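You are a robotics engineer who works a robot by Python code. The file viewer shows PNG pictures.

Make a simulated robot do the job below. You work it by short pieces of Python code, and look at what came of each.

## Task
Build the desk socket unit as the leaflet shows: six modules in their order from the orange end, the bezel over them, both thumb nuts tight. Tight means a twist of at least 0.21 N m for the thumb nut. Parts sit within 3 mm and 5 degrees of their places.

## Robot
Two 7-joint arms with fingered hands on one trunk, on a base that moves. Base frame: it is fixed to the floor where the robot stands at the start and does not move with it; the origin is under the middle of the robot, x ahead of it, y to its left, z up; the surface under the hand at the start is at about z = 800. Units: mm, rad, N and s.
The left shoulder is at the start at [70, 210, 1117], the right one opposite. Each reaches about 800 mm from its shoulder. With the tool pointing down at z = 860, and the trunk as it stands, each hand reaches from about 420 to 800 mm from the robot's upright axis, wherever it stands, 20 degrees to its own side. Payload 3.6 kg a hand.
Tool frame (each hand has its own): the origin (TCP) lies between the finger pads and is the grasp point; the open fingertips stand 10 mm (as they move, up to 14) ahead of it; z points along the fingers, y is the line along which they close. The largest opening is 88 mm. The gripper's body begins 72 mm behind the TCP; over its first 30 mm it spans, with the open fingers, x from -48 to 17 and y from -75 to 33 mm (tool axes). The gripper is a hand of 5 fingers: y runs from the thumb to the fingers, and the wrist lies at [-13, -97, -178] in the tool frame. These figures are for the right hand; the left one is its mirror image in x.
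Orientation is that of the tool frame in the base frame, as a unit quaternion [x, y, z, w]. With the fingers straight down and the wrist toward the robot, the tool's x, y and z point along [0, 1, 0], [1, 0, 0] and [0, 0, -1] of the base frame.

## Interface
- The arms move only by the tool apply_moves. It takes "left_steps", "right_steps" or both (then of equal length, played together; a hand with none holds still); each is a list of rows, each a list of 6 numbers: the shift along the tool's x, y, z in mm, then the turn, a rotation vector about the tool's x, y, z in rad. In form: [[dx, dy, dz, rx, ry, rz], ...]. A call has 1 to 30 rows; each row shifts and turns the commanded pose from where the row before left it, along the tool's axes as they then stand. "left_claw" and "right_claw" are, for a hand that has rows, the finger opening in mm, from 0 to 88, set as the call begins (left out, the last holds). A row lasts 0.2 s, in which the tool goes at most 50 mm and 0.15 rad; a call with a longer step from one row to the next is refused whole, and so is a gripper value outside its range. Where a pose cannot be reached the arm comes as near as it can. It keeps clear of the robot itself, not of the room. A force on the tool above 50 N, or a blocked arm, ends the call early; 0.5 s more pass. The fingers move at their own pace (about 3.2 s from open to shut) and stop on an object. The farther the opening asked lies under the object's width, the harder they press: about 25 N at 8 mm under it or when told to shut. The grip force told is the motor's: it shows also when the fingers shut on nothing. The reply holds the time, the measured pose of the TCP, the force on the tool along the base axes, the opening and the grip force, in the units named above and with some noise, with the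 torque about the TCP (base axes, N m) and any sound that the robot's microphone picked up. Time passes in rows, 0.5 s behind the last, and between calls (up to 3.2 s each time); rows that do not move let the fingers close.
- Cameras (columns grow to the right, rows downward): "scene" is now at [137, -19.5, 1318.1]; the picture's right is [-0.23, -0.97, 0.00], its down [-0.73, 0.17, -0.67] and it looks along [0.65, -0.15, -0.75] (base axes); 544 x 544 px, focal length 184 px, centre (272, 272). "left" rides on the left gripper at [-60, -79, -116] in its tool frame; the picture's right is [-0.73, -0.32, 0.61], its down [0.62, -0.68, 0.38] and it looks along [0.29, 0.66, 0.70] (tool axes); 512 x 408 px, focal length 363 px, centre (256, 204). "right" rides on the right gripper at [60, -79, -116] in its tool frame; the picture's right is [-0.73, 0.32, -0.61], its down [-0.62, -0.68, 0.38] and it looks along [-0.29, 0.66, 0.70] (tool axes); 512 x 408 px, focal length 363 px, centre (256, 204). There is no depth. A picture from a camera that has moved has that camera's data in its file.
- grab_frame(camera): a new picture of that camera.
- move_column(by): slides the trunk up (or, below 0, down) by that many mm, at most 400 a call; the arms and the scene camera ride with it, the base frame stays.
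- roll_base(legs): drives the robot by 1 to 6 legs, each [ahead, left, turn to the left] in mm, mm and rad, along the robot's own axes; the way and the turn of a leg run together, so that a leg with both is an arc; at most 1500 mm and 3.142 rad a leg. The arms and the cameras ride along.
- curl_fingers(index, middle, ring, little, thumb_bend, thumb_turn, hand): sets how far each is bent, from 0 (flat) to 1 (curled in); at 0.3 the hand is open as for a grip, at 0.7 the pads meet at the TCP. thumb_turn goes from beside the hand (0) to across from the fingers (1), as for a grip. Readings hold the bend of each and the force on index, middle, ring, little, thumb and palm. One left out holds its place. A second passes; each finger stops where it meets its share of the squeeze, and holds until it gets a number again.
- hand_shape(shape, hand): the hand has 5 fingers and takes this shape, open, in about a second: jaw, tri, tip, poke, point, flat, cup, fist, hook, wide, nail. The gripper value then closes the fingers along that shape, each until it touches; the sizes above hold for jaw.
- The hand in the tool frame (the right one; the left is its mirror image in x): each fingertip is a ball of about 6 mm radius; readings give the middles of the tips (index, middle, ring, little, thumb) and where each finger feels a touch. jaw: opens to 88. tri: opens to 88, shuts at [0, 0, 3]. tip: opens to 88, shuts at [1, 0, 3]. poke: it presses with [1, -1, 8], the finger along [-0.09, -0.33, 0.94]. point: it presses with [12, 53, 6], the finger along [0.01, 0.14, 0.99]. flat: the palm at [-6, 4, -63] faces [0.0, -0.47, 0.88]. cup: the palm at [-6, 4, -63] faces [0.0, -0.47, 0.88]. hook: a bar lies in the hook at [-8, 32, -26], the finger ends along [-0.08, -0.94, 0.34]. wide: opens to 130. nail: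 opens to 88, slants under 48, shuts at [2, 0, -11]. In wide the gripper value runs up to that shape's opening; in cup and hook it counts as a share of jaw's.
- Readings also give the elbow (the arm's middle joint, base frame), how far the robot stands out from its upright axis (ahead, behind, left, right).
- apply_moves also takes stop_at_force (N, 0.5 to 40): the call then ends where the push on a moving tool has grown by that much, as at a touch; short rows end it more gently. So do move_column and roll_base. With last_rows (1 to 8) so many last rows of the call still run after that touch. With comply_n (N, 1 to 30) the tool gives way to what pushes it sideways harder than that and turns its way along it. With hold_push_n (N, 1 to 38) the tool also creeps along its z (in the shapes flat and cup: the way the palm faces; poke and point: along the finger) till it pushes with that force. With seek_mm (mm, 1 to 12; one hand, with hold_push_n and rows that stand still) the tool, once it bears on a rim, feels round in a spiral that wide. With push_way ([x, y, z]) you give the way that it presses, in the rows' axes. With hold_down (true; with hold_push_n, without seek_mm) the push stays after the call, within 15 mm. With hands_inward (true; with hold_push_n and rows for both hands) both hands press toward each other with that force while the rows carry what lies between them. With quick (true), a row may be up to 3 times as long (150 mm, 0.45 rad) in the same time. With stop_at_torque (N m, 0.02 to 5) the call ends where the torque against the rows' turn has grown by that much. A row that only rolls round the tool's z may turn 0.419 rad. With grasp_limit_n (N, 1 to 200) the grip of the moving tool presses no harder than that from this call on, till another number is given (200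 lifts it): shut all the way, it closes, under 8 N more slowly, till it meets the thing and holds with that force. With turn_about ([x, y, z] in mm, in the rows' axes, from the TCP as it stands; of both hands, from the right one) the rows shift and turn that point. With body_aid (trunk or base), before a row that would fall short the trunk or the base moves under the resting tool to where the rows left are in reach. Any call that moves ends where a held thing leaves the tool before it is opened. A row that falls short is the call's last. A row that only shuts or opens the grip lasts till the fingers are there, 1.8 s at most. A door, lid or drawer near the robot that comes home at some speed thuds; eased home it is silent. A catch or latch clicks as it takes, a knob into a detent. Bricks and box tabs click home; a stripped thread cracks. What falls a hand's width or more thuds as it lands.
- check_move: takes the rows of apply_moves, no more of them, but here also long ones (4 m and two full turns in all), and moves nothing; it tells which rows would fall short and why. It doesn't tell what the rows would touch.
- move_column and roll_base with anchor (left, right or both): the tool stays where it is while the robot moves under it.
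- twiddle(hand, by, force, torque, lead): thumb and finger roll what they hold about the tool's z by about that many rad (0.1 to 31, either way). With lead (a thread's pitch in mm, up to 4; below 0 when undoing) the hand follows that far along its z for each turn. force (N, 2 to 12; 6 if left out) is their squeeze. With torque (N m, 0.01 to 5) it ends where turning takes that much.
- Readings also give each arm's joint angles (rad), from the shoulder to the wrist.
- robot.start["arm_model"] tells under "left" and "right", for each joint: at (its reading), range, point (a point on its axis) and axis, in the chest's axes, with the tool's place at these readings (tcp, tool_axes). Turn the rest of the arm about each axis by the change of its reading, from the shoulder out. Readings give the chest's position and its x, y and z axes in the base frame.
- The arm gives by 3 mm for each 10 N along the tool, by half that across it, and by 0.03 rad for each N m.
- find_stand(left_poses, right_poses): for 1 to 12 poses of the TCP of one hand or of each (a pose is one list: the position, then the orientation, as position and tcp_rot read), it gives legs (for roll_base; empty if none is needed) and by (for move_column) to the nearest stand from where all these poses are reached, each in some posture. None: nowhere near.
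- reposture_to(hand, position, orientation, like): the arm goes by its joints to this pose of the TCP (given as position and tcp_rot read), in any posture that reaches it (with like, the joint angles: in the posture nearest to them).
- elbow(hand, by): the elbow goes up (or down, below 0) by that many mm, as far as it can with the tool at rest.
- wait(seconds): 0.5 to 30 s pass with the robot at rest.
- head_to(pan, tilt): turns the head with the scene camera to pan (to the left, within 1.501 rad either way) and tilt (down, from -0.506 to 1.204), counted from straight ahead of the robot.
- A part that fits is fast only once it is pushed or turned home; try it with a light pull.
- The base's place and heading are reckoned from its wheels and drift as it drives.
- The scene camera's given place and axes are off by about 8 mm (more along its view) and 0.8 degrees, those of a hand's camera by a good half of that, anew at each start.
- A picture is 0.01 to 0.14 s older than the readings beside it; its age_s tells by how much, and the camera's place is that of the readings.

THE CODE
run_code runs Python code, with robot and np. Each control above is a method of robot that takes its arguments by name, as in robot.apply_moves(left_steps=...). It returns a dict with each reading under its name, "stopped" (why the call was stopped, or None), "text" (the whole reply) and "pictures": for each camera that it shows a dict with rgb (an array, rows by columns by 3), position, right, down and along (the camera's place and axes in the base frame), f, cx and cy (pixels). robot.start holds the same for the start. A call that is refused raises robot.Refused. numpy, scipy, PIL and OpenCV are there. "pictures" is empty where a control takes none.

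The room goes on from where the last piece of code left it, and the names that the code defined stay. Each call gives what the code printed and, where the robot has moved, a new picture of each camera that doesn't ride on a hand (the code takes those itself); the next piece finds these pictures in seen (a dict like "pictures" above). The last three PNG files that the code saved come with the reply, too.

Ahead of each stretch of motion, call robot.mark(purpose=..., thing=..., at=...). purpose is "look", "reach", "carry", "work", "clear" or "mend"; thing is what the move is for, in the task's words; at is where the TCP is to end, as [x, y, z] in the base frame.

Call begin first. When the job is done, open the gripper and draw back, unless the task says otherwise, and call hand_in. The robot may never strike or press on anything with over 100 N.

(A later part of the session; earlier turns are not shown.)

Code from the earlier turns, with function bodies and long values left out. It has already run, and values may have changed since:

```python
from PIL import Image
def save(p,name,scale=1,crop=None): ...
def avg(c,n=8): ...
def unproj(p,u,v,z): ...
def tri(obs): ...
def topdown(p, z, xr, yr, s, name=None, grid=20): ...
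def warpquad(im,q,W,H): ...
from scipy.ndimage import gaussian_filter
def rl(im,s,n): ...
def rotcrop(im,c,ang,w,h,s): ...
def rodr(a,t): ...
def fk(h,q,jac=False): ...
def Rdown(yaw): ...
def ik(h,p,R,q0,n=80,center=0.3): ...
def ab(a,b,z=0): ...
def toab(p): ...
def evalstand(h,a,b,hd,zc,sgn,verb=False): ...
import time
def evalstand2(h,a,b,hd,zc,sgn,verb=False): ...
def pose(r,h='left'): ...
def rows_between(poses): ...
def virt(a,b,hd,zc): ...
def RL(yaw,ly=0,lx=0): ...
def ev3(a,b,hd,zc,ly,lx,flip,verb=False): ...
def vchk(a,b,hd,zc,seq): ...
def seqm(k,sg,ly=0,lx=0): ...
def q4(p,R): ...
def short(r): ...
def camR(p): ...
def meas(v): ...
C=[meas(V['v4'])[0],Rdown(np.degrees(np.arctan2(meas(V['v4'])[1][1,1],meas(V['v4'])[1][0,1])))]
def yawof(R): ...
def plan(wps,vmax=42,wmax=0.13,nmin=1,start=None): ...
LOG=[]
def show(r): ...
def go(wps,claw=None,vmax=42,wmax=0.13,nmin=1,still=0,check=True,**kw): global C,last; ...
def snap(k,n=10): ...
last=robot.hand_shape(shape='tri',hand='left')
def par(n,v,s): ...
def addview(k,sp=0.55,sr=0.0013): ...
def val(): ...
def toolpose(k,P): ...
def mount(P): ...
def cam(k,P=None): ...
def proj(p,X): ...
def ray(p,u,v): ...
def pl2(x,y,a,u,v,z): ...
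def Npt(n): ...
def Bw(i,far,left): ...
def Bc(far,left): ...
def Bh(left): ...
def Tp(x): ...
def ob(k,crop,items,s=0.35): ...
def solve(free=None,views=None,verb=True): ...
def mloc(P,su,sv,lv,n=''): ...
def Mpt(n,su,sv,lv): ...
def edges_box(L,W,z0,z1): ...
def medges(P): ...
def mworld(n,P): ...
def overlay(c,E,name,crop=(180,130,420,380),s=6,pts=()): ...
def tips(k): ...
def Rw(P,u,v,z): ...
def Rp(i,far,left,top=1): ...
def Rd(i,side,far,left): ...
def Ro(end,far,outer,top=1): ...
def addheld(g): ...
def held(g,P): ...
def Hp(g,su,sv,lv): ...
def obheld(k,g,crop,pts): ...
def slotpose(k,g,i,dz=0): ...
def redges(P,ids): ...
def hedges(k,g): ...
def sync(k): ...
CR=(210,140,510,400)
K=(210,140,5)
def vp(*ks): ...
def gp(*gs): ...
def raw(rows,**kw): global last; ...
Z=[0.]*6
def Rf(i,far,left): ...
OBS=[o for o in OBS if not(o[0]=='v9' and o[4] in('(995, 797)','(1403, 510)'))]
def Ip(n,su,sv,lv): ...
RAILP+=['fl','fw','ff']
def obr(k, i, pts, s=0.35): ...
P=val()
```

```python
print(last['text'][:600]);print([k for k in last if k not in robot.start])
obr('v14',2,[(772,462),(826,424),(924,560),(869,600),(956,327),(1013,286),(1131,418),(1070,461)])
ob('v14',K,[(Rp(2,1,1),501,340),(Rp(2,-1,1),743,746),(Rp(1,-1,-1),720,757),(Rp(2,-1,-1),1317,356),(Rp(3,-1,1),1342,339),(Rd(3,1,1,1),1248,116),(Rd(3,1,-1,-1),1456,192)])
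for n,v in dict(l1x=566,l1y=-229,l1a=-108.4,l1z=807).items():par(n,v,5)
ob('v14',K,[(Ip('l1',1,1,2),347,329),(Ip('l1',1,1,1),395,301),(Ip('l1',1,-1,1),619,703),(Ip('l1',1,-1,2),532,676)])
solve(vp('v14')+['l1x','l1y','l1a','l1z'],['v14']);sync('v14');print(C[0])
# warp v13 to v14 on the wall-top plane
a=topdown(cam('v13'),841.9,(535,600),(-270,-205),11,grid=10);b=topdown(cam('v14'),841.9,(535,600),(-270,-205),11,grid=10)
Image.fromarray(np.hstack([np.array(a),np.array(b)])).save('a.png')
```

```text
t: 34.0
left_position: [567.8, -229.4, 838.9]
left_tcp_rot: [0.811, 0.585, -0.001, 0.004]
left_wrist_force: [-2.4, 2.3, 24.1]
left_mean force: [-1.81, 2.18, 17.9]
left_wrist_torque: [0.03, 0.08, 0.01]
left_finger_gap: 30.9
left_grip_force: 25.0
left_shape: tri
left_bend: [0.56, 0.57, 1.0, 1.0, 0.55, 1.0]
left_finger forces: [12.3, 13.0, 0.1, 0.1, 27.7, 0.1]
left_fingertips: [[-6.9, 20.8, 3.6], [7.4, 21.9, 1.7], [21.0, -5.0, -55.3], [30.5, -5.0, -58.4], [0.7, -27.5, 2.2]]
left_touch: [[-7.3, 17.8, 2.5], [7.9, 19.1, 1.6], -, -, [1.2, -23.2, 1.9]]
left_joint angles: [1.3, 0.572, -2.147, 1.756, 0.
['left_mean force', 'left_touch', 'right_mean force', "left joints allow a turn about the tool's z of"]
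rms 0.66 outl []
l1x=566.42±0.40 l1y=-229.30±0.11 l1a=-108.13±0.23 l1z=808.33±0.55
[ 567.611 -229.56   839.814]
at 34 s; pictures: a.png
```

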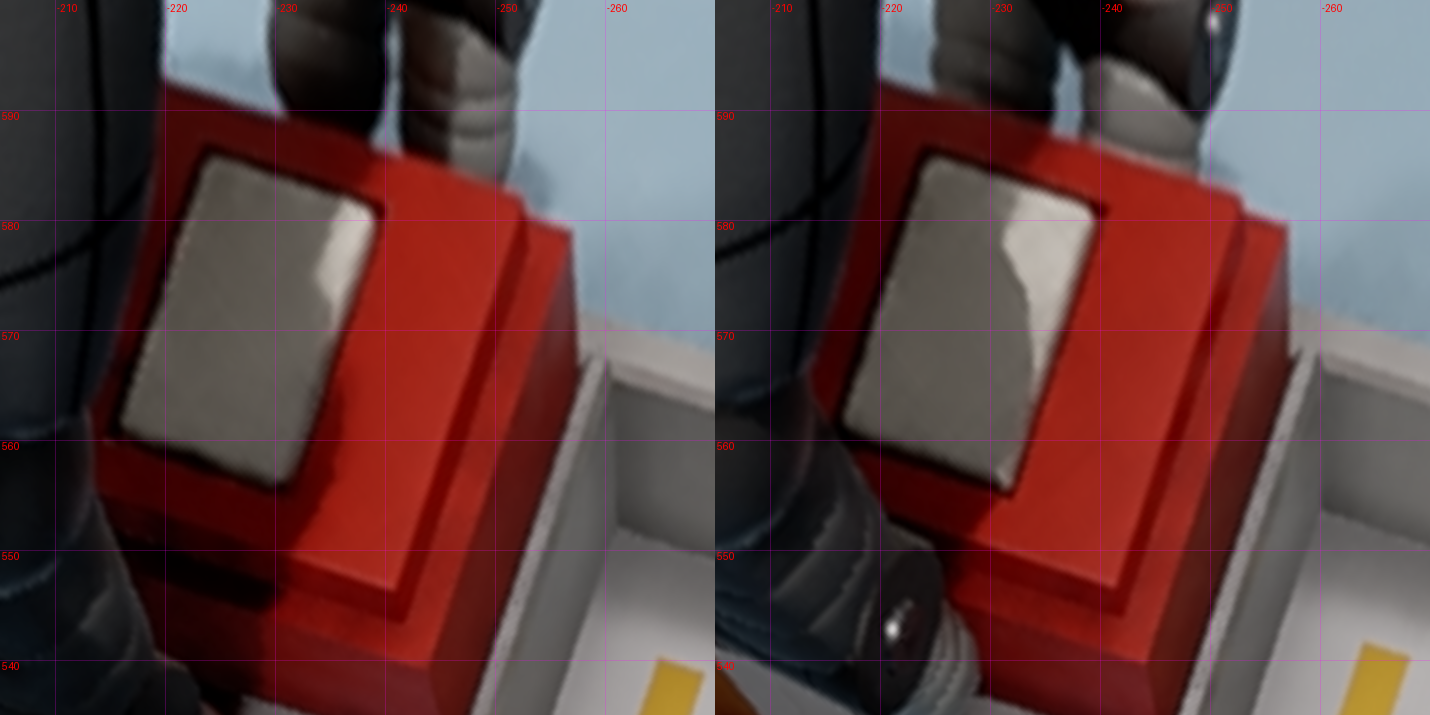

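```python
def vert(c,uvtop,ztop,uvbot):
    X=unproj(c,*uvtop,ztop);zs=np.arange(790,870,.05)
    e=np.linalg.norm(proj(c,np.c_[np.tile(X[:2],(len(zs),1)),zs])-uvbot,axis=1);return X,zs[e.argmin()],e.min()
print(vert(cam('v5'),(205+668/6,180+487/6),819,(205+712/6,180+507/6)))
print(vert(cam('v7'),(1083/2.5,624/2.5),819,(1108/2.5,649/2.5)))
print(vert(cam('v6'),(190+1058/7,298/7),819,(190+1116/7,385/7)))
def circ(x,y,z,r,n=24):
    a=np.linspace(0,2*np.pi,n+1);X=np.c_[x+r*np.cos(a),y+r*np.sin(a),np.full(n+1,z)];return np.stack([X[:-1],X[1:]],1)
P=val()
overlay(cam('v7'),np.concatenate([circ(P['n1x'],P['n1y'],P['zn'],13),circ(P['n1x'],P['n1y'],P['zn']-10,13)]),'a.png',(260,125,350,215),12)
overlay(cam('v7'),[],'b.png',(400,180,512,290),10)
overlay(cam('v9'),[],'c.png',(215,320,400,408),8)
```

```text
(array([689.701,  36.162, 819.   ]), np.float64(803.4499999999878), np.float64(0.634660124431773))
(array([689.957,  35.972, 819.   ]), np.float64(805.349999999986), np.float64(0.5275138784122227))
(array([758.842, 219.668, 819.   ]), np.float64(803.8999999999874), np.float64(0.12017606016131999))
at 34 s; pictures: a.png, b.png, c.png
```

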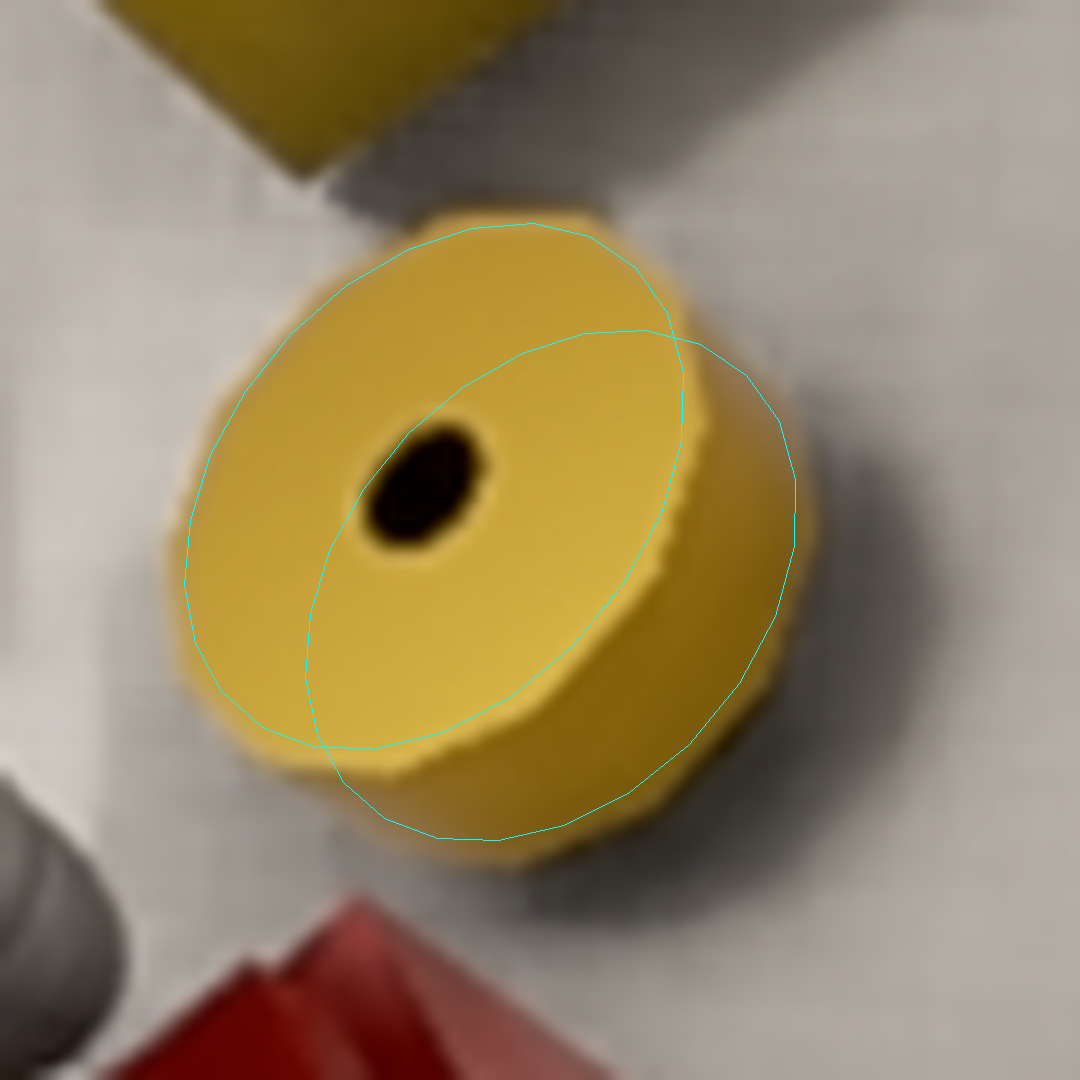

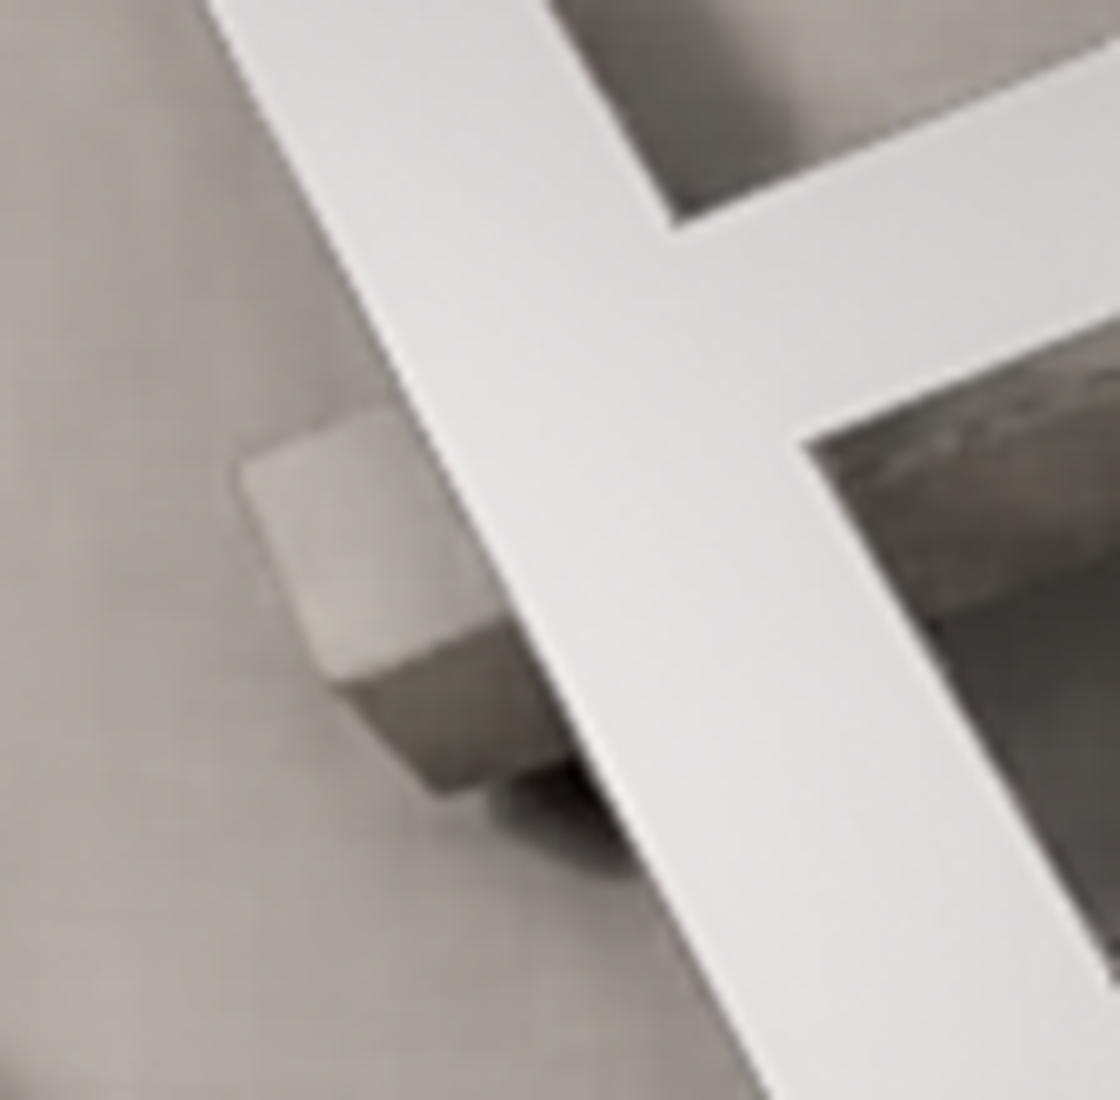

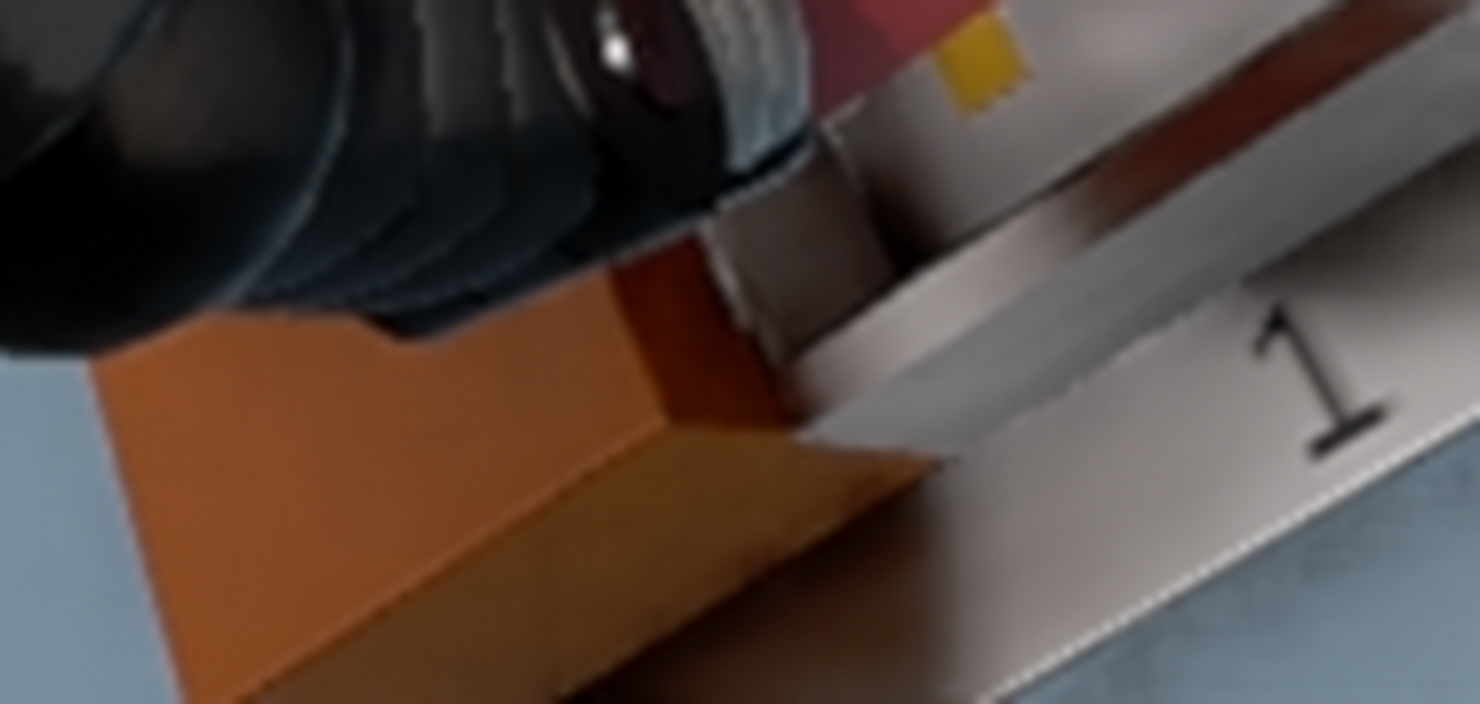

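```python
raw([[0,0,-8,0,0,0],[0,0,-5,0,0,0],[0,0,-2,0,0,0],Z,Z])
snap('v15');addview('v15');overlay(cam('v15'),[],'a.png',CR,5)
```

```text
t 35.1 stop None p [ 567.7 -229.   843.2] yaw -18.48 z [ 0.001 -0.002 -1.   ] dev [0.089 0.56  3.386] F [-0.3, -0.6, -1.3] T [-0.03, 0.03, 0.01] gap 30.3 grip 25.1 ff [12.0, 11.8, 0.0, 0.0, 23.8, 0.0]
    {'left_mean force': [0.25, 0.11, -0.44], 'left_touch': [[-7.9, 18.4, 2.9], [7.9, 19.2, 2.4], None, None, [-0.6, -23.4, 2.0]], 'right_mean force': [0.4, 0.39, -0.15], "left joints allow a turn about the tool's z of": [3.142, -1.92]}
v15 meas-C [-0.225  0.573  4.139] [ 4.64   2.687 -1.938]
at 35 s; pictures: scene, a.png
```

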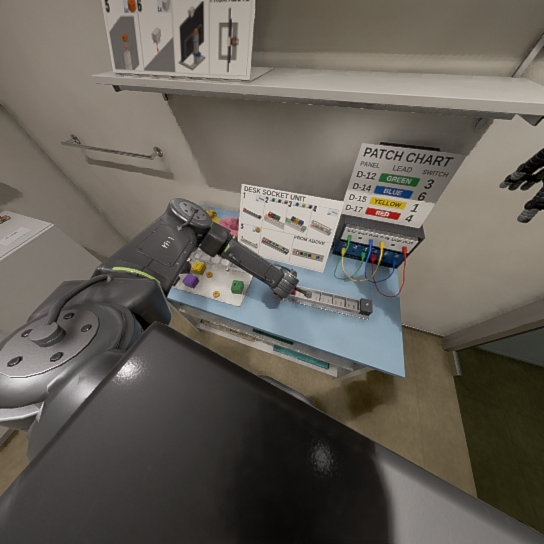

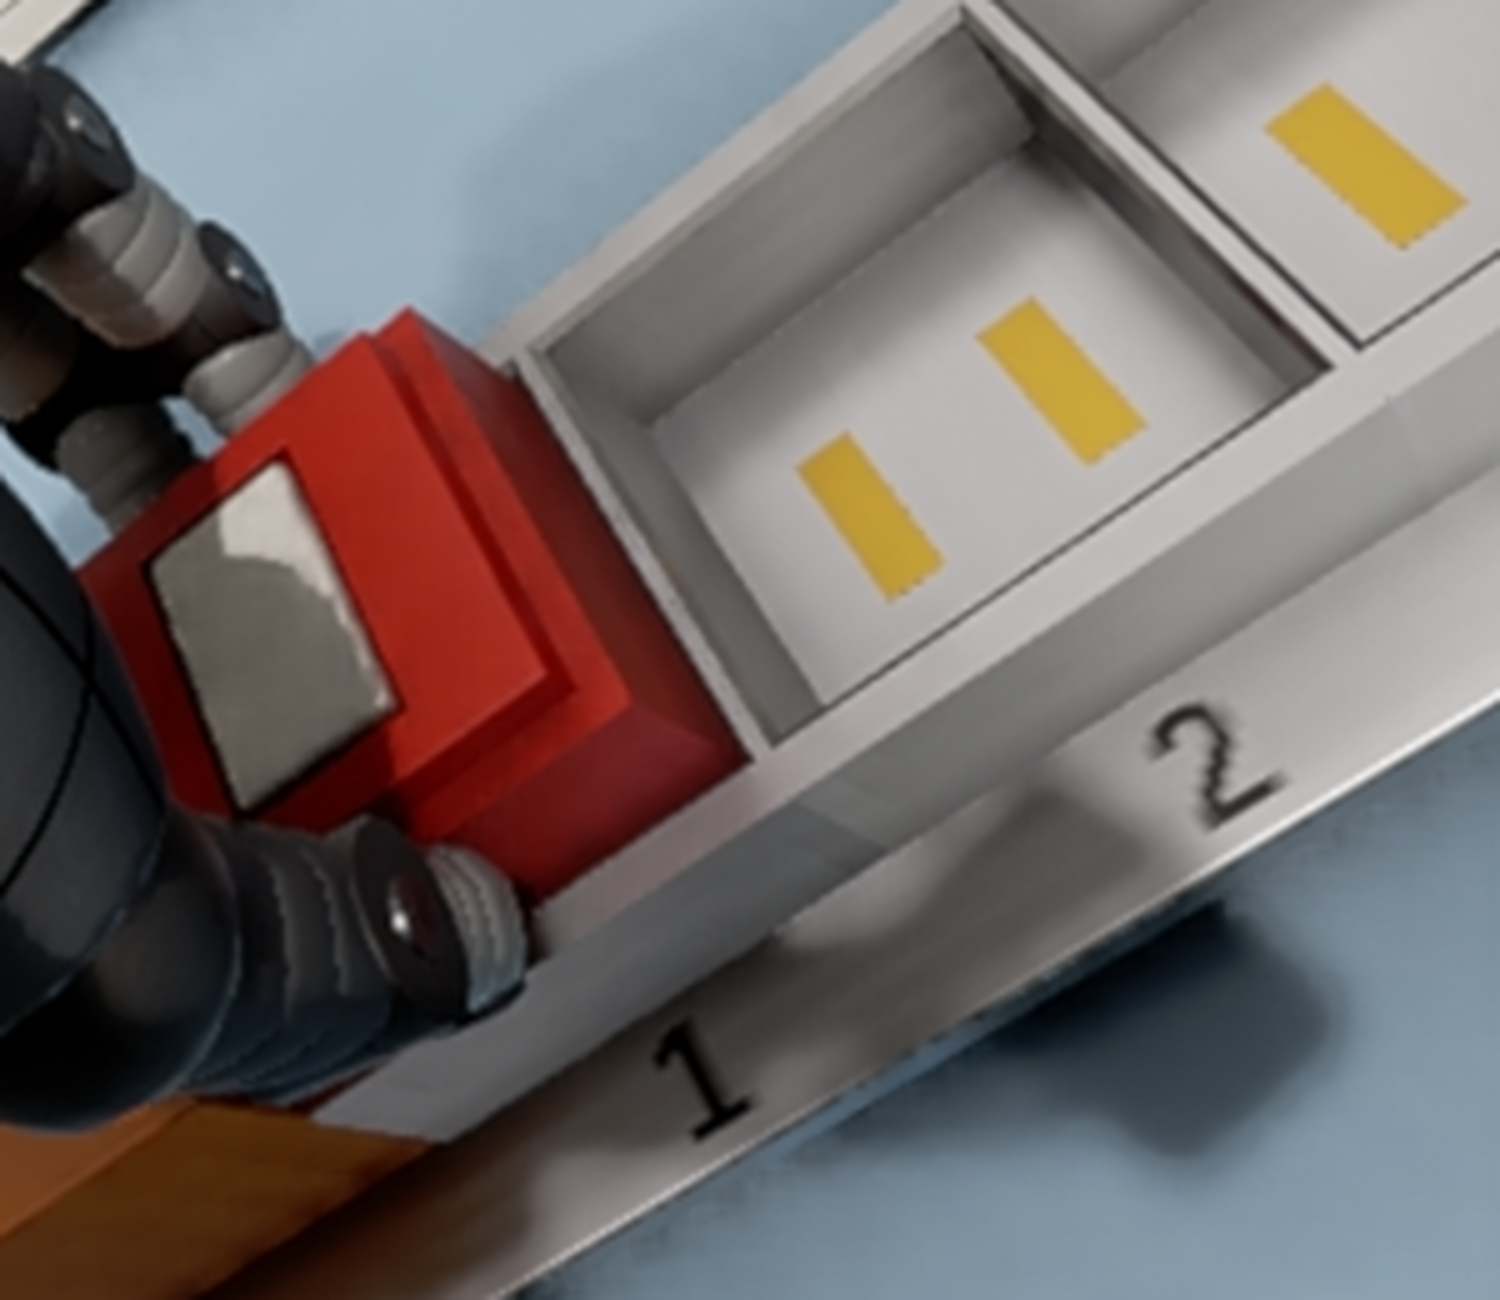

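```python
c=cam('v9');f=lambda u,v:(215+u/8,320+v/8)
print(vert(c,f(793,438),827.93,f(670,420)),vert(c,f(793,438),827.93,f(952,459)))
c=cam('v10');f=lambda u,v:(210+u/5,140+v/5)
print(vert(c,f(452,1124),827.93,f(356,1107)),vert(c,f(452,1124),827.93,f(570,1142)))
def hp(c,z,xr,yr):
    a=np.array(topdown(c,z,xr,yr,3,grid=0)).astype(float).mean(2);a=gaussian_filter(a,1)-gaussian_filter(a,4);return np.clip(a,-2,2)
for xr,yr in [((690,712),(90,130)),((670,695),(50,95)),((640,658),(100,140))]:
    out=[]
    for z in np.arange(798,809,1.):
        a=hp(cam('v6'),z,xr,yr);b=hp(cam('v7'),z,xr,yr);out.append(np.corrcoef(a.ravel(),b.ravel())[0,1])
    print(np.round(out,2))
overlay(cam('v7'),[],'a.png',(140,20,360,150),7)
overlay(cam('v3'),[],'b.png',(215,35,350,185),10)
```

```text
(array([ 549.614, -197.403,  827.93 ]), np.float64(842.4499999999523), np.float64(0.6338313943826974)) (array([ 549.614, -197.403,  827.93 ]), np.float64(806.3999999999851), np.float64(0.5381454533974531))
(array([ 549.471, -197.311,  827.93 ]), np.float64(842.6499999999521), np.float64(0.9712954466261274)) (array([ 549.471, -197.311,  827.93 ]), np.float64(807.0499999999845), np.float64(0.6202121938452522))
[0.22 0.25 0.26 0.28 0.32 0.35 0.39 0.42 0.43 0.43 0.43]
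[0.27 0.27 0.28 0.3  0.32 0.34 0.35 0.36 0.37 0.4  0.43]
[0.08 0.08 0.09 0.09 0.08 0.08 0.08 0.09 0.08 0.08 0.08]
at 35 s; pictures: a.png, b.png
```

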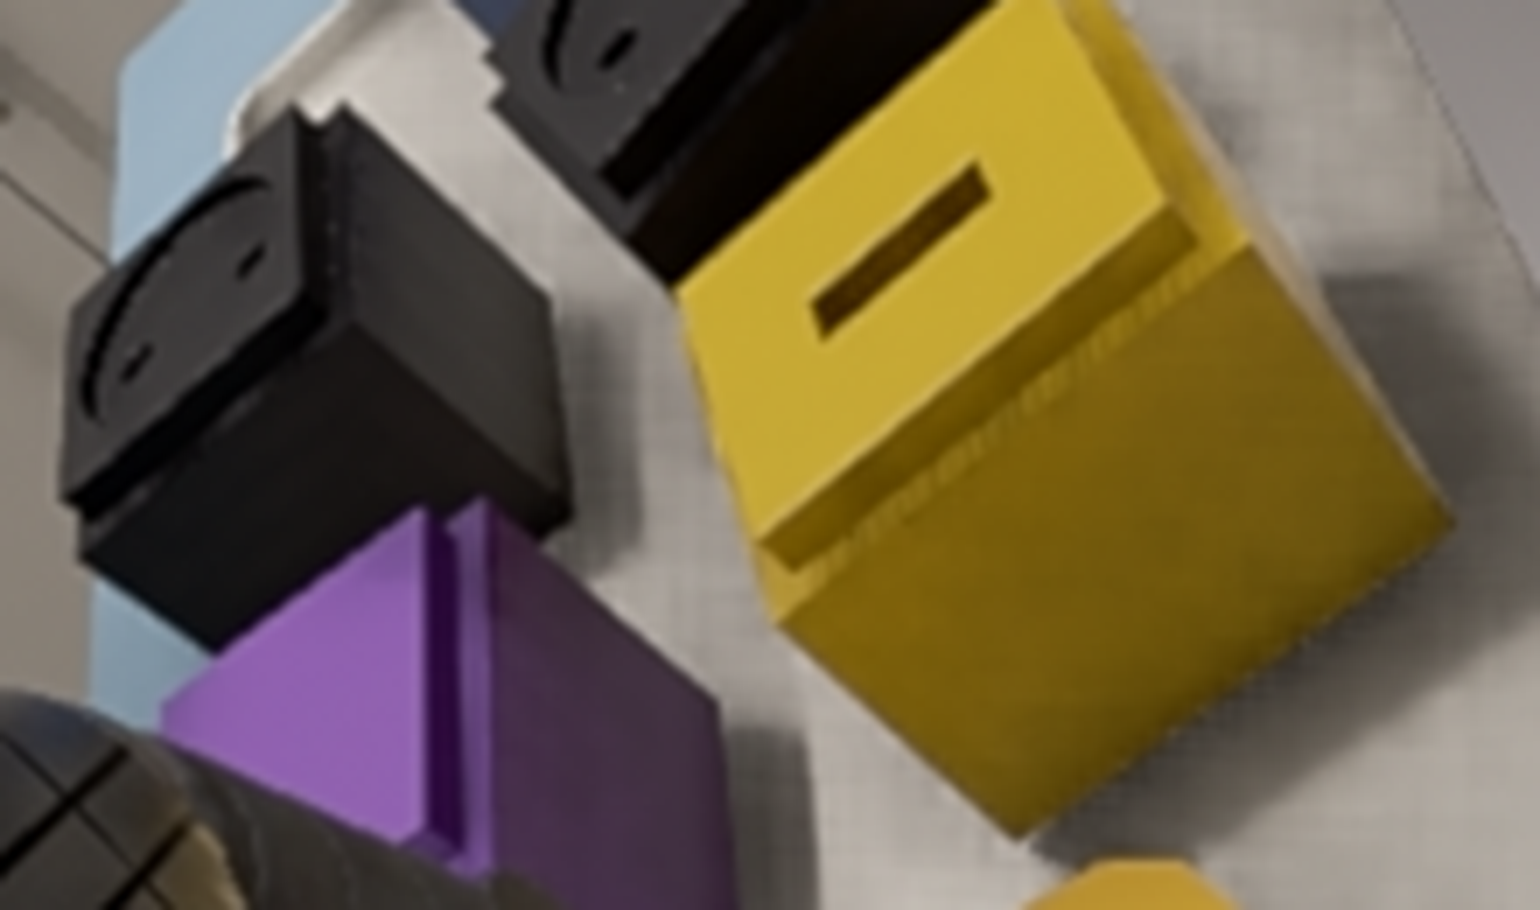

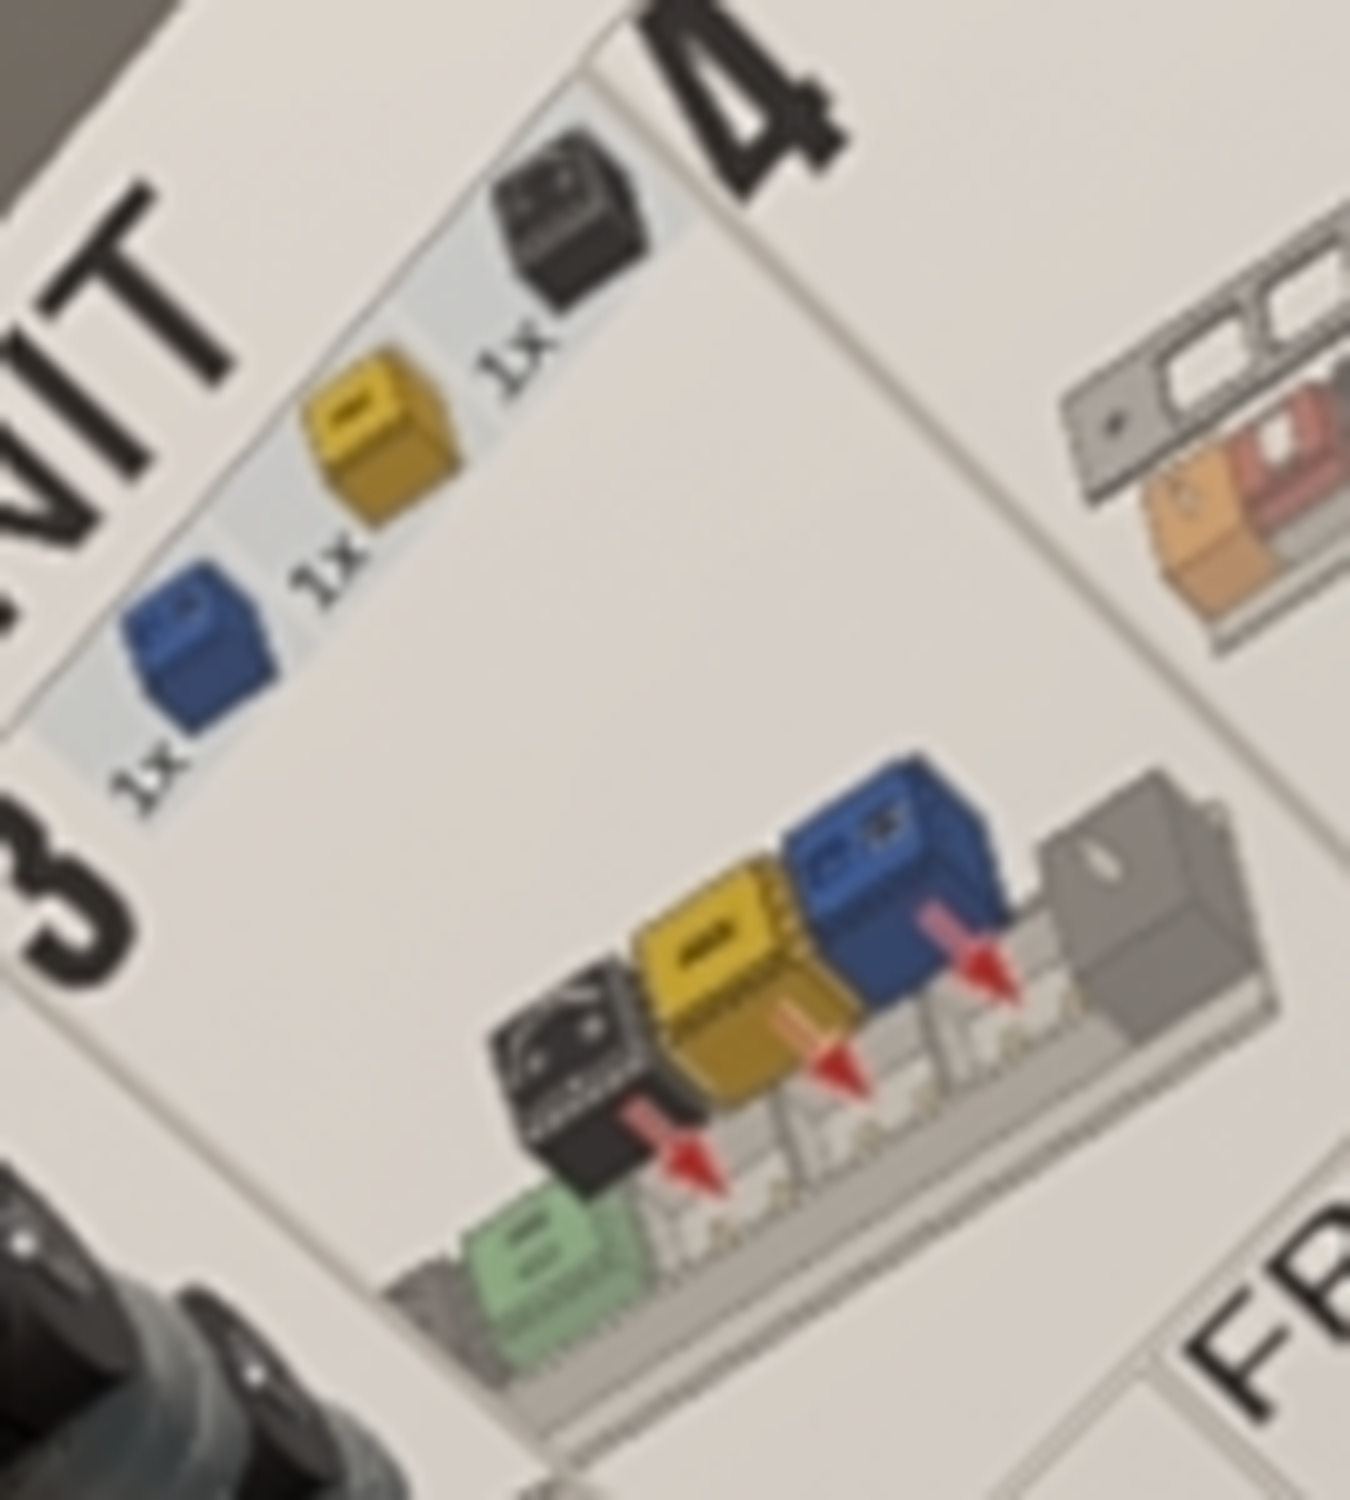

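```python
def go(wps,claw=None,vmax=42,wmax=0.13,nmin=1,still=0,check=True,pre=(),**kw):
    global last,C
    st=[C[0].copy(),C[1].copy()]
    for r_ in pre: st[0]=st[0]+st[1]@np.array(r_[:3],float)
    pl=plan(wps,vmax,wmax,nmin,start=st);rows=[[float(x) for x in r_] for r_ in pre]+rows_between(pl)+[[0.]*6]*still
    if check:
        c=robot.check_move(left_steps=rows)
        if 'every row is in reach' not in c['text']: raise RuntimeError(c['text'])
    if claw is not None:kw['left_claw']=claw
    r=robot.apply_moves(left_steps=rows,**kw);last=r
    C=[pl[-1][0].copy(),pl[-1][1].copy()];LOG.append(([C[0].copy(),C[1].copy()],r));print(len(rows),'rows',end=' ');show(r)
    return r
def look(k):
    snap(k);addview(k)
def A(*x):return np.array(x,float)
def fl(x):return [round(float(v),1) for v in x]
def reach_mod(n,thing,z=842,claw=58,sg=1,**kw):
    P=val();m=A(P[n+'x'],P[n+'y'],0);y1=P[n+'a']+90*sg;p=C[0]*[1,1,0];y0=yawof(C[1]);d=(m-p)/np.linalg.norm(m-p)
    robot.mark(purpose='reach',thing=thing,at=fl(m+[0,0,838]))
    go([(p+[0,0,864],Rdown(y0)),(p+d*35+[0,0,892],Rdown(y0+(y1-y0)*.07)),(m-d*35+[0,0,890],Rdown(y1-(y1-y0)*.06)),(m+[0,0,864],Rdown(y1)),(m+[0,0,z],Rdown(y1))],claw=claw,**kw)
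sync('v15')
robot.mark(purpose='clear',thing='red module',at=[567,-229,841])
go([(C[0]+[-0.5,0,-2.6],Rdown(-18.45))],claw=56,still=1)
reach_mod('k1','black module')
look('v16');overlay(cam('v16'),mworld('k1',val()),'a.png',CR,5,pts=tips('v16'))
```

```text
2 rows t 36.1 stop None p [ 566.3 -228.8  842.5] yaw -18.48 z [ 0.001 -0.002 -1.   ] dev [-0.586  0.187  1.146] F [-0.6, 0.6, 1.3] T [0.01, 0.03, -0.05] gap 48.8 grip 0.0 ff [0.1, 0.0, 0.0, 0.1, 0.0, 0.1]
    {"left joints allow a turn about the tool's z of": [3.142, -1.92]}
16 rows t 40.6 stop None p [651.  275.4 843.8] yaw 69.49 z [-0.005  0.007 -1.   ] dev [-2.602  2.376  1.8  ] F [-0.2, -1.0, -0.4] T [0.0, -0.02, 0.03] gap 59.1 grip 0.0 ff [0.0, 0.1, 0.0, 0.0, 0.0, 0.1]
    {"left joints allow a turn about the tool's z of": [1.222, -1.396]}
v16 meas-C [-3.881  2.817  1.491] [7.522 5.567 2.937]
at 41 s; pictures: scene, a.png
```

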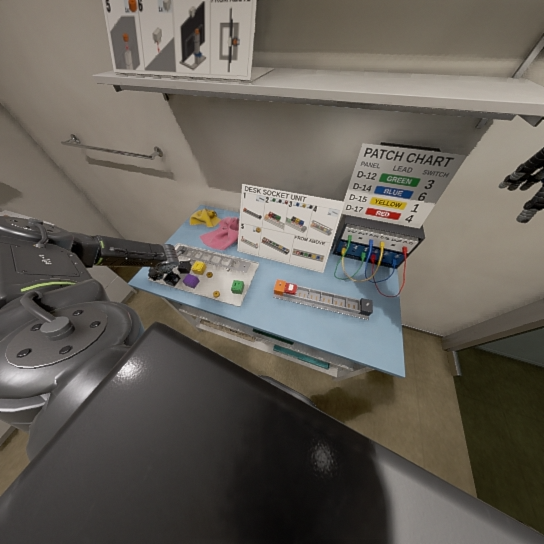

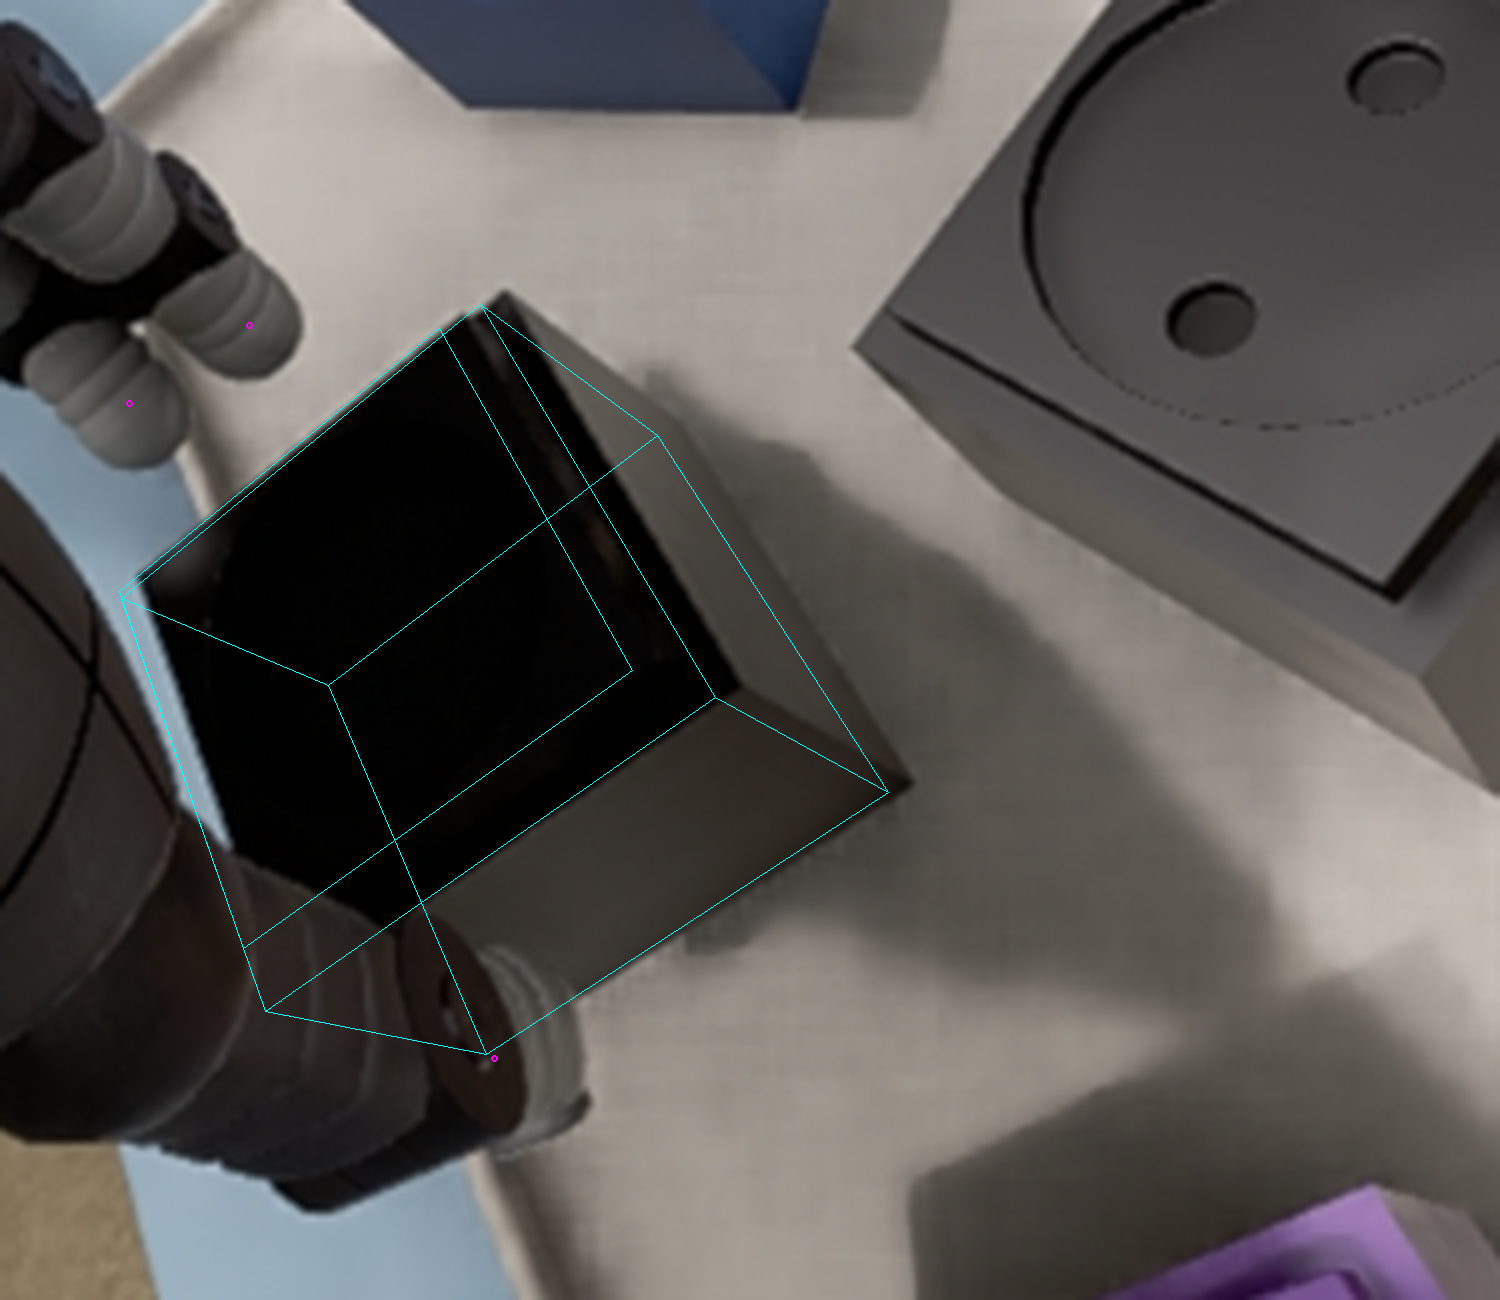

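```python
ob('v16',K,[('k1',1,1,1,505,288),('k1',1,1,2,465,312),('k1',1,1,0,680,423),('k1',1,-1,0,914,783),('k1',1,-1,1,742,688),('k1',-1,1,2,136,580),('k2',-1,1,1,851,346),('k2',-1,-1,1,1420,680),('k2',-1,-1,2,1382,583),('blue',-1,1,0,468,108),('blue',-1,-1,0,797,113),('purple',1,1,1,1375,1184)])
t0=time.time();solve(verb=False);print(time.time()-t0)
def grab(n,k,sg=1):
    sync(k);P=val();tgt=A(P[n+'x'],P[n+'y'],P['zt']+33);print('corr',tgt-C[0])
    go([(tgt,Rdown(P[n+'a']+90*sg))],claw=28,still=2,vmax=12,nmin=2)
    print(last['left_touch'])
grab('k1','v16')
def carry_mod(i,thing,zh=32):
    P=val();s=Rw(P,0,(3.5-i)*P['pitch'],0);p=C[0]*[1,1,0];y0=yawof(C[1]);y1=P['ra'];d=(s-p)/np.linalg.norm(s-p)
    robot.mark(purpose='carry',thing=thing,at=fl(s+[0,0,841]))
    go([(p+[0,0,876],Rdown(y0)),(p+d*35+[0,0,906],Rdown(y0+(y1-y0)*.07)),(s-d*30+[0,0,906],Rdown(y1-(y1-y0)*.05)),(s+[0,0,889],Rdown(y1))])
assert last['left_grip_force']>8
carry_mod(2,'black module')
look('v17');overlay(cam('v17'),[],'a.png',CR,5)
```

```text
rms 1.02 outl [('v1', "('yellow', 1, 1, 2)(858, 178)", [1.6, -1.1]), ('v1', "('k2', 1, 1, 2)(496, 438)", [0.7, -1.0]), ('v1', "('purple', 1, 1, 2)(986, 540)", [1.1, -0.5]), ('v1', '(183, 438)', [-1.0, -0.2]), ('v0', "('red', 1, -1, 2)(1125, 194)", [-1.6, 0.5]), ('v0', "('purple', -1, -1, 2)(702, 732)", [0.3, -1.4]), ('v0', '(985, 147)', [1.0, -0.9]), ('v5', '(745, 202)', [0.3, -1.1]), ('v6', "('red', -1, 1, 2)(450, 752)", [1.2, -0.8]), ('v6', "('red', 1, -1, 2)(1043, 850)", [-1.0, -0.7]), ('v10', '(356, 1107)', [-0.1, 1.5]), ('v11', '(634, 401)', [-0.2, 1.0])]
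8.856975317001343
corr [ 5.788 -4.679 -5.44 ]
5 rows t 42.1 stop None p [656.6 269.  838.4] yaw 69.02 z [ 0.003 -0.007 -1.   ] dev [ 1.446 -2.557  0.195] F [-0.4, 0.3, 1.7] T [0.04, 0.0, -0.01] gap 31.2 grip 17.0 ff [10.6, 11.3, 0.0, 0.0, 21.7, 0.1]
    {'left_mean force': [-0.34, 0.33, 1.44], 'left_touch': [[-6.9, 19.5, 1.9], [8.7, 20.5, 3.2], None, None, [-1.0, -21.8, 3.2]], 'right_mean force': [0.04, 0.15, -0.39], "left joints allow a turn about the tool's z of": [1.047, -1.396]}
[[-6.9, 19.5, 1.9], [8.7, 20.5, 3.2], None, None, [-1.0, -21.8, 3.2]]
17 rows t 46.7 stop None p [ 552.5 -278.   892.8] yaw -18.64 z [-0.003  0.    -1.   ] dev [ 2.766 -2.715  3.8  ] F [0.0, 0.5, -0.1] T [0.0, -0.01, -0.01] gap 33.0 grip 16.6 ff [7.8, 8.1, 0.1, 0.0, 15.9, 0.0]
    {'left_touch': [[-6.7, 20.4, 3.2], [8.2, 19.7, 2.9], None, None, [-1.0, -21.5, 2.9]], "left joints allow a turn about the tool's z of": [1.222, -1.745]}
v17 meas-C [ 2.588 -2.029  3.558] [0.185 2.007 0.648]
at 47 s; pictures: scene, a.png
```

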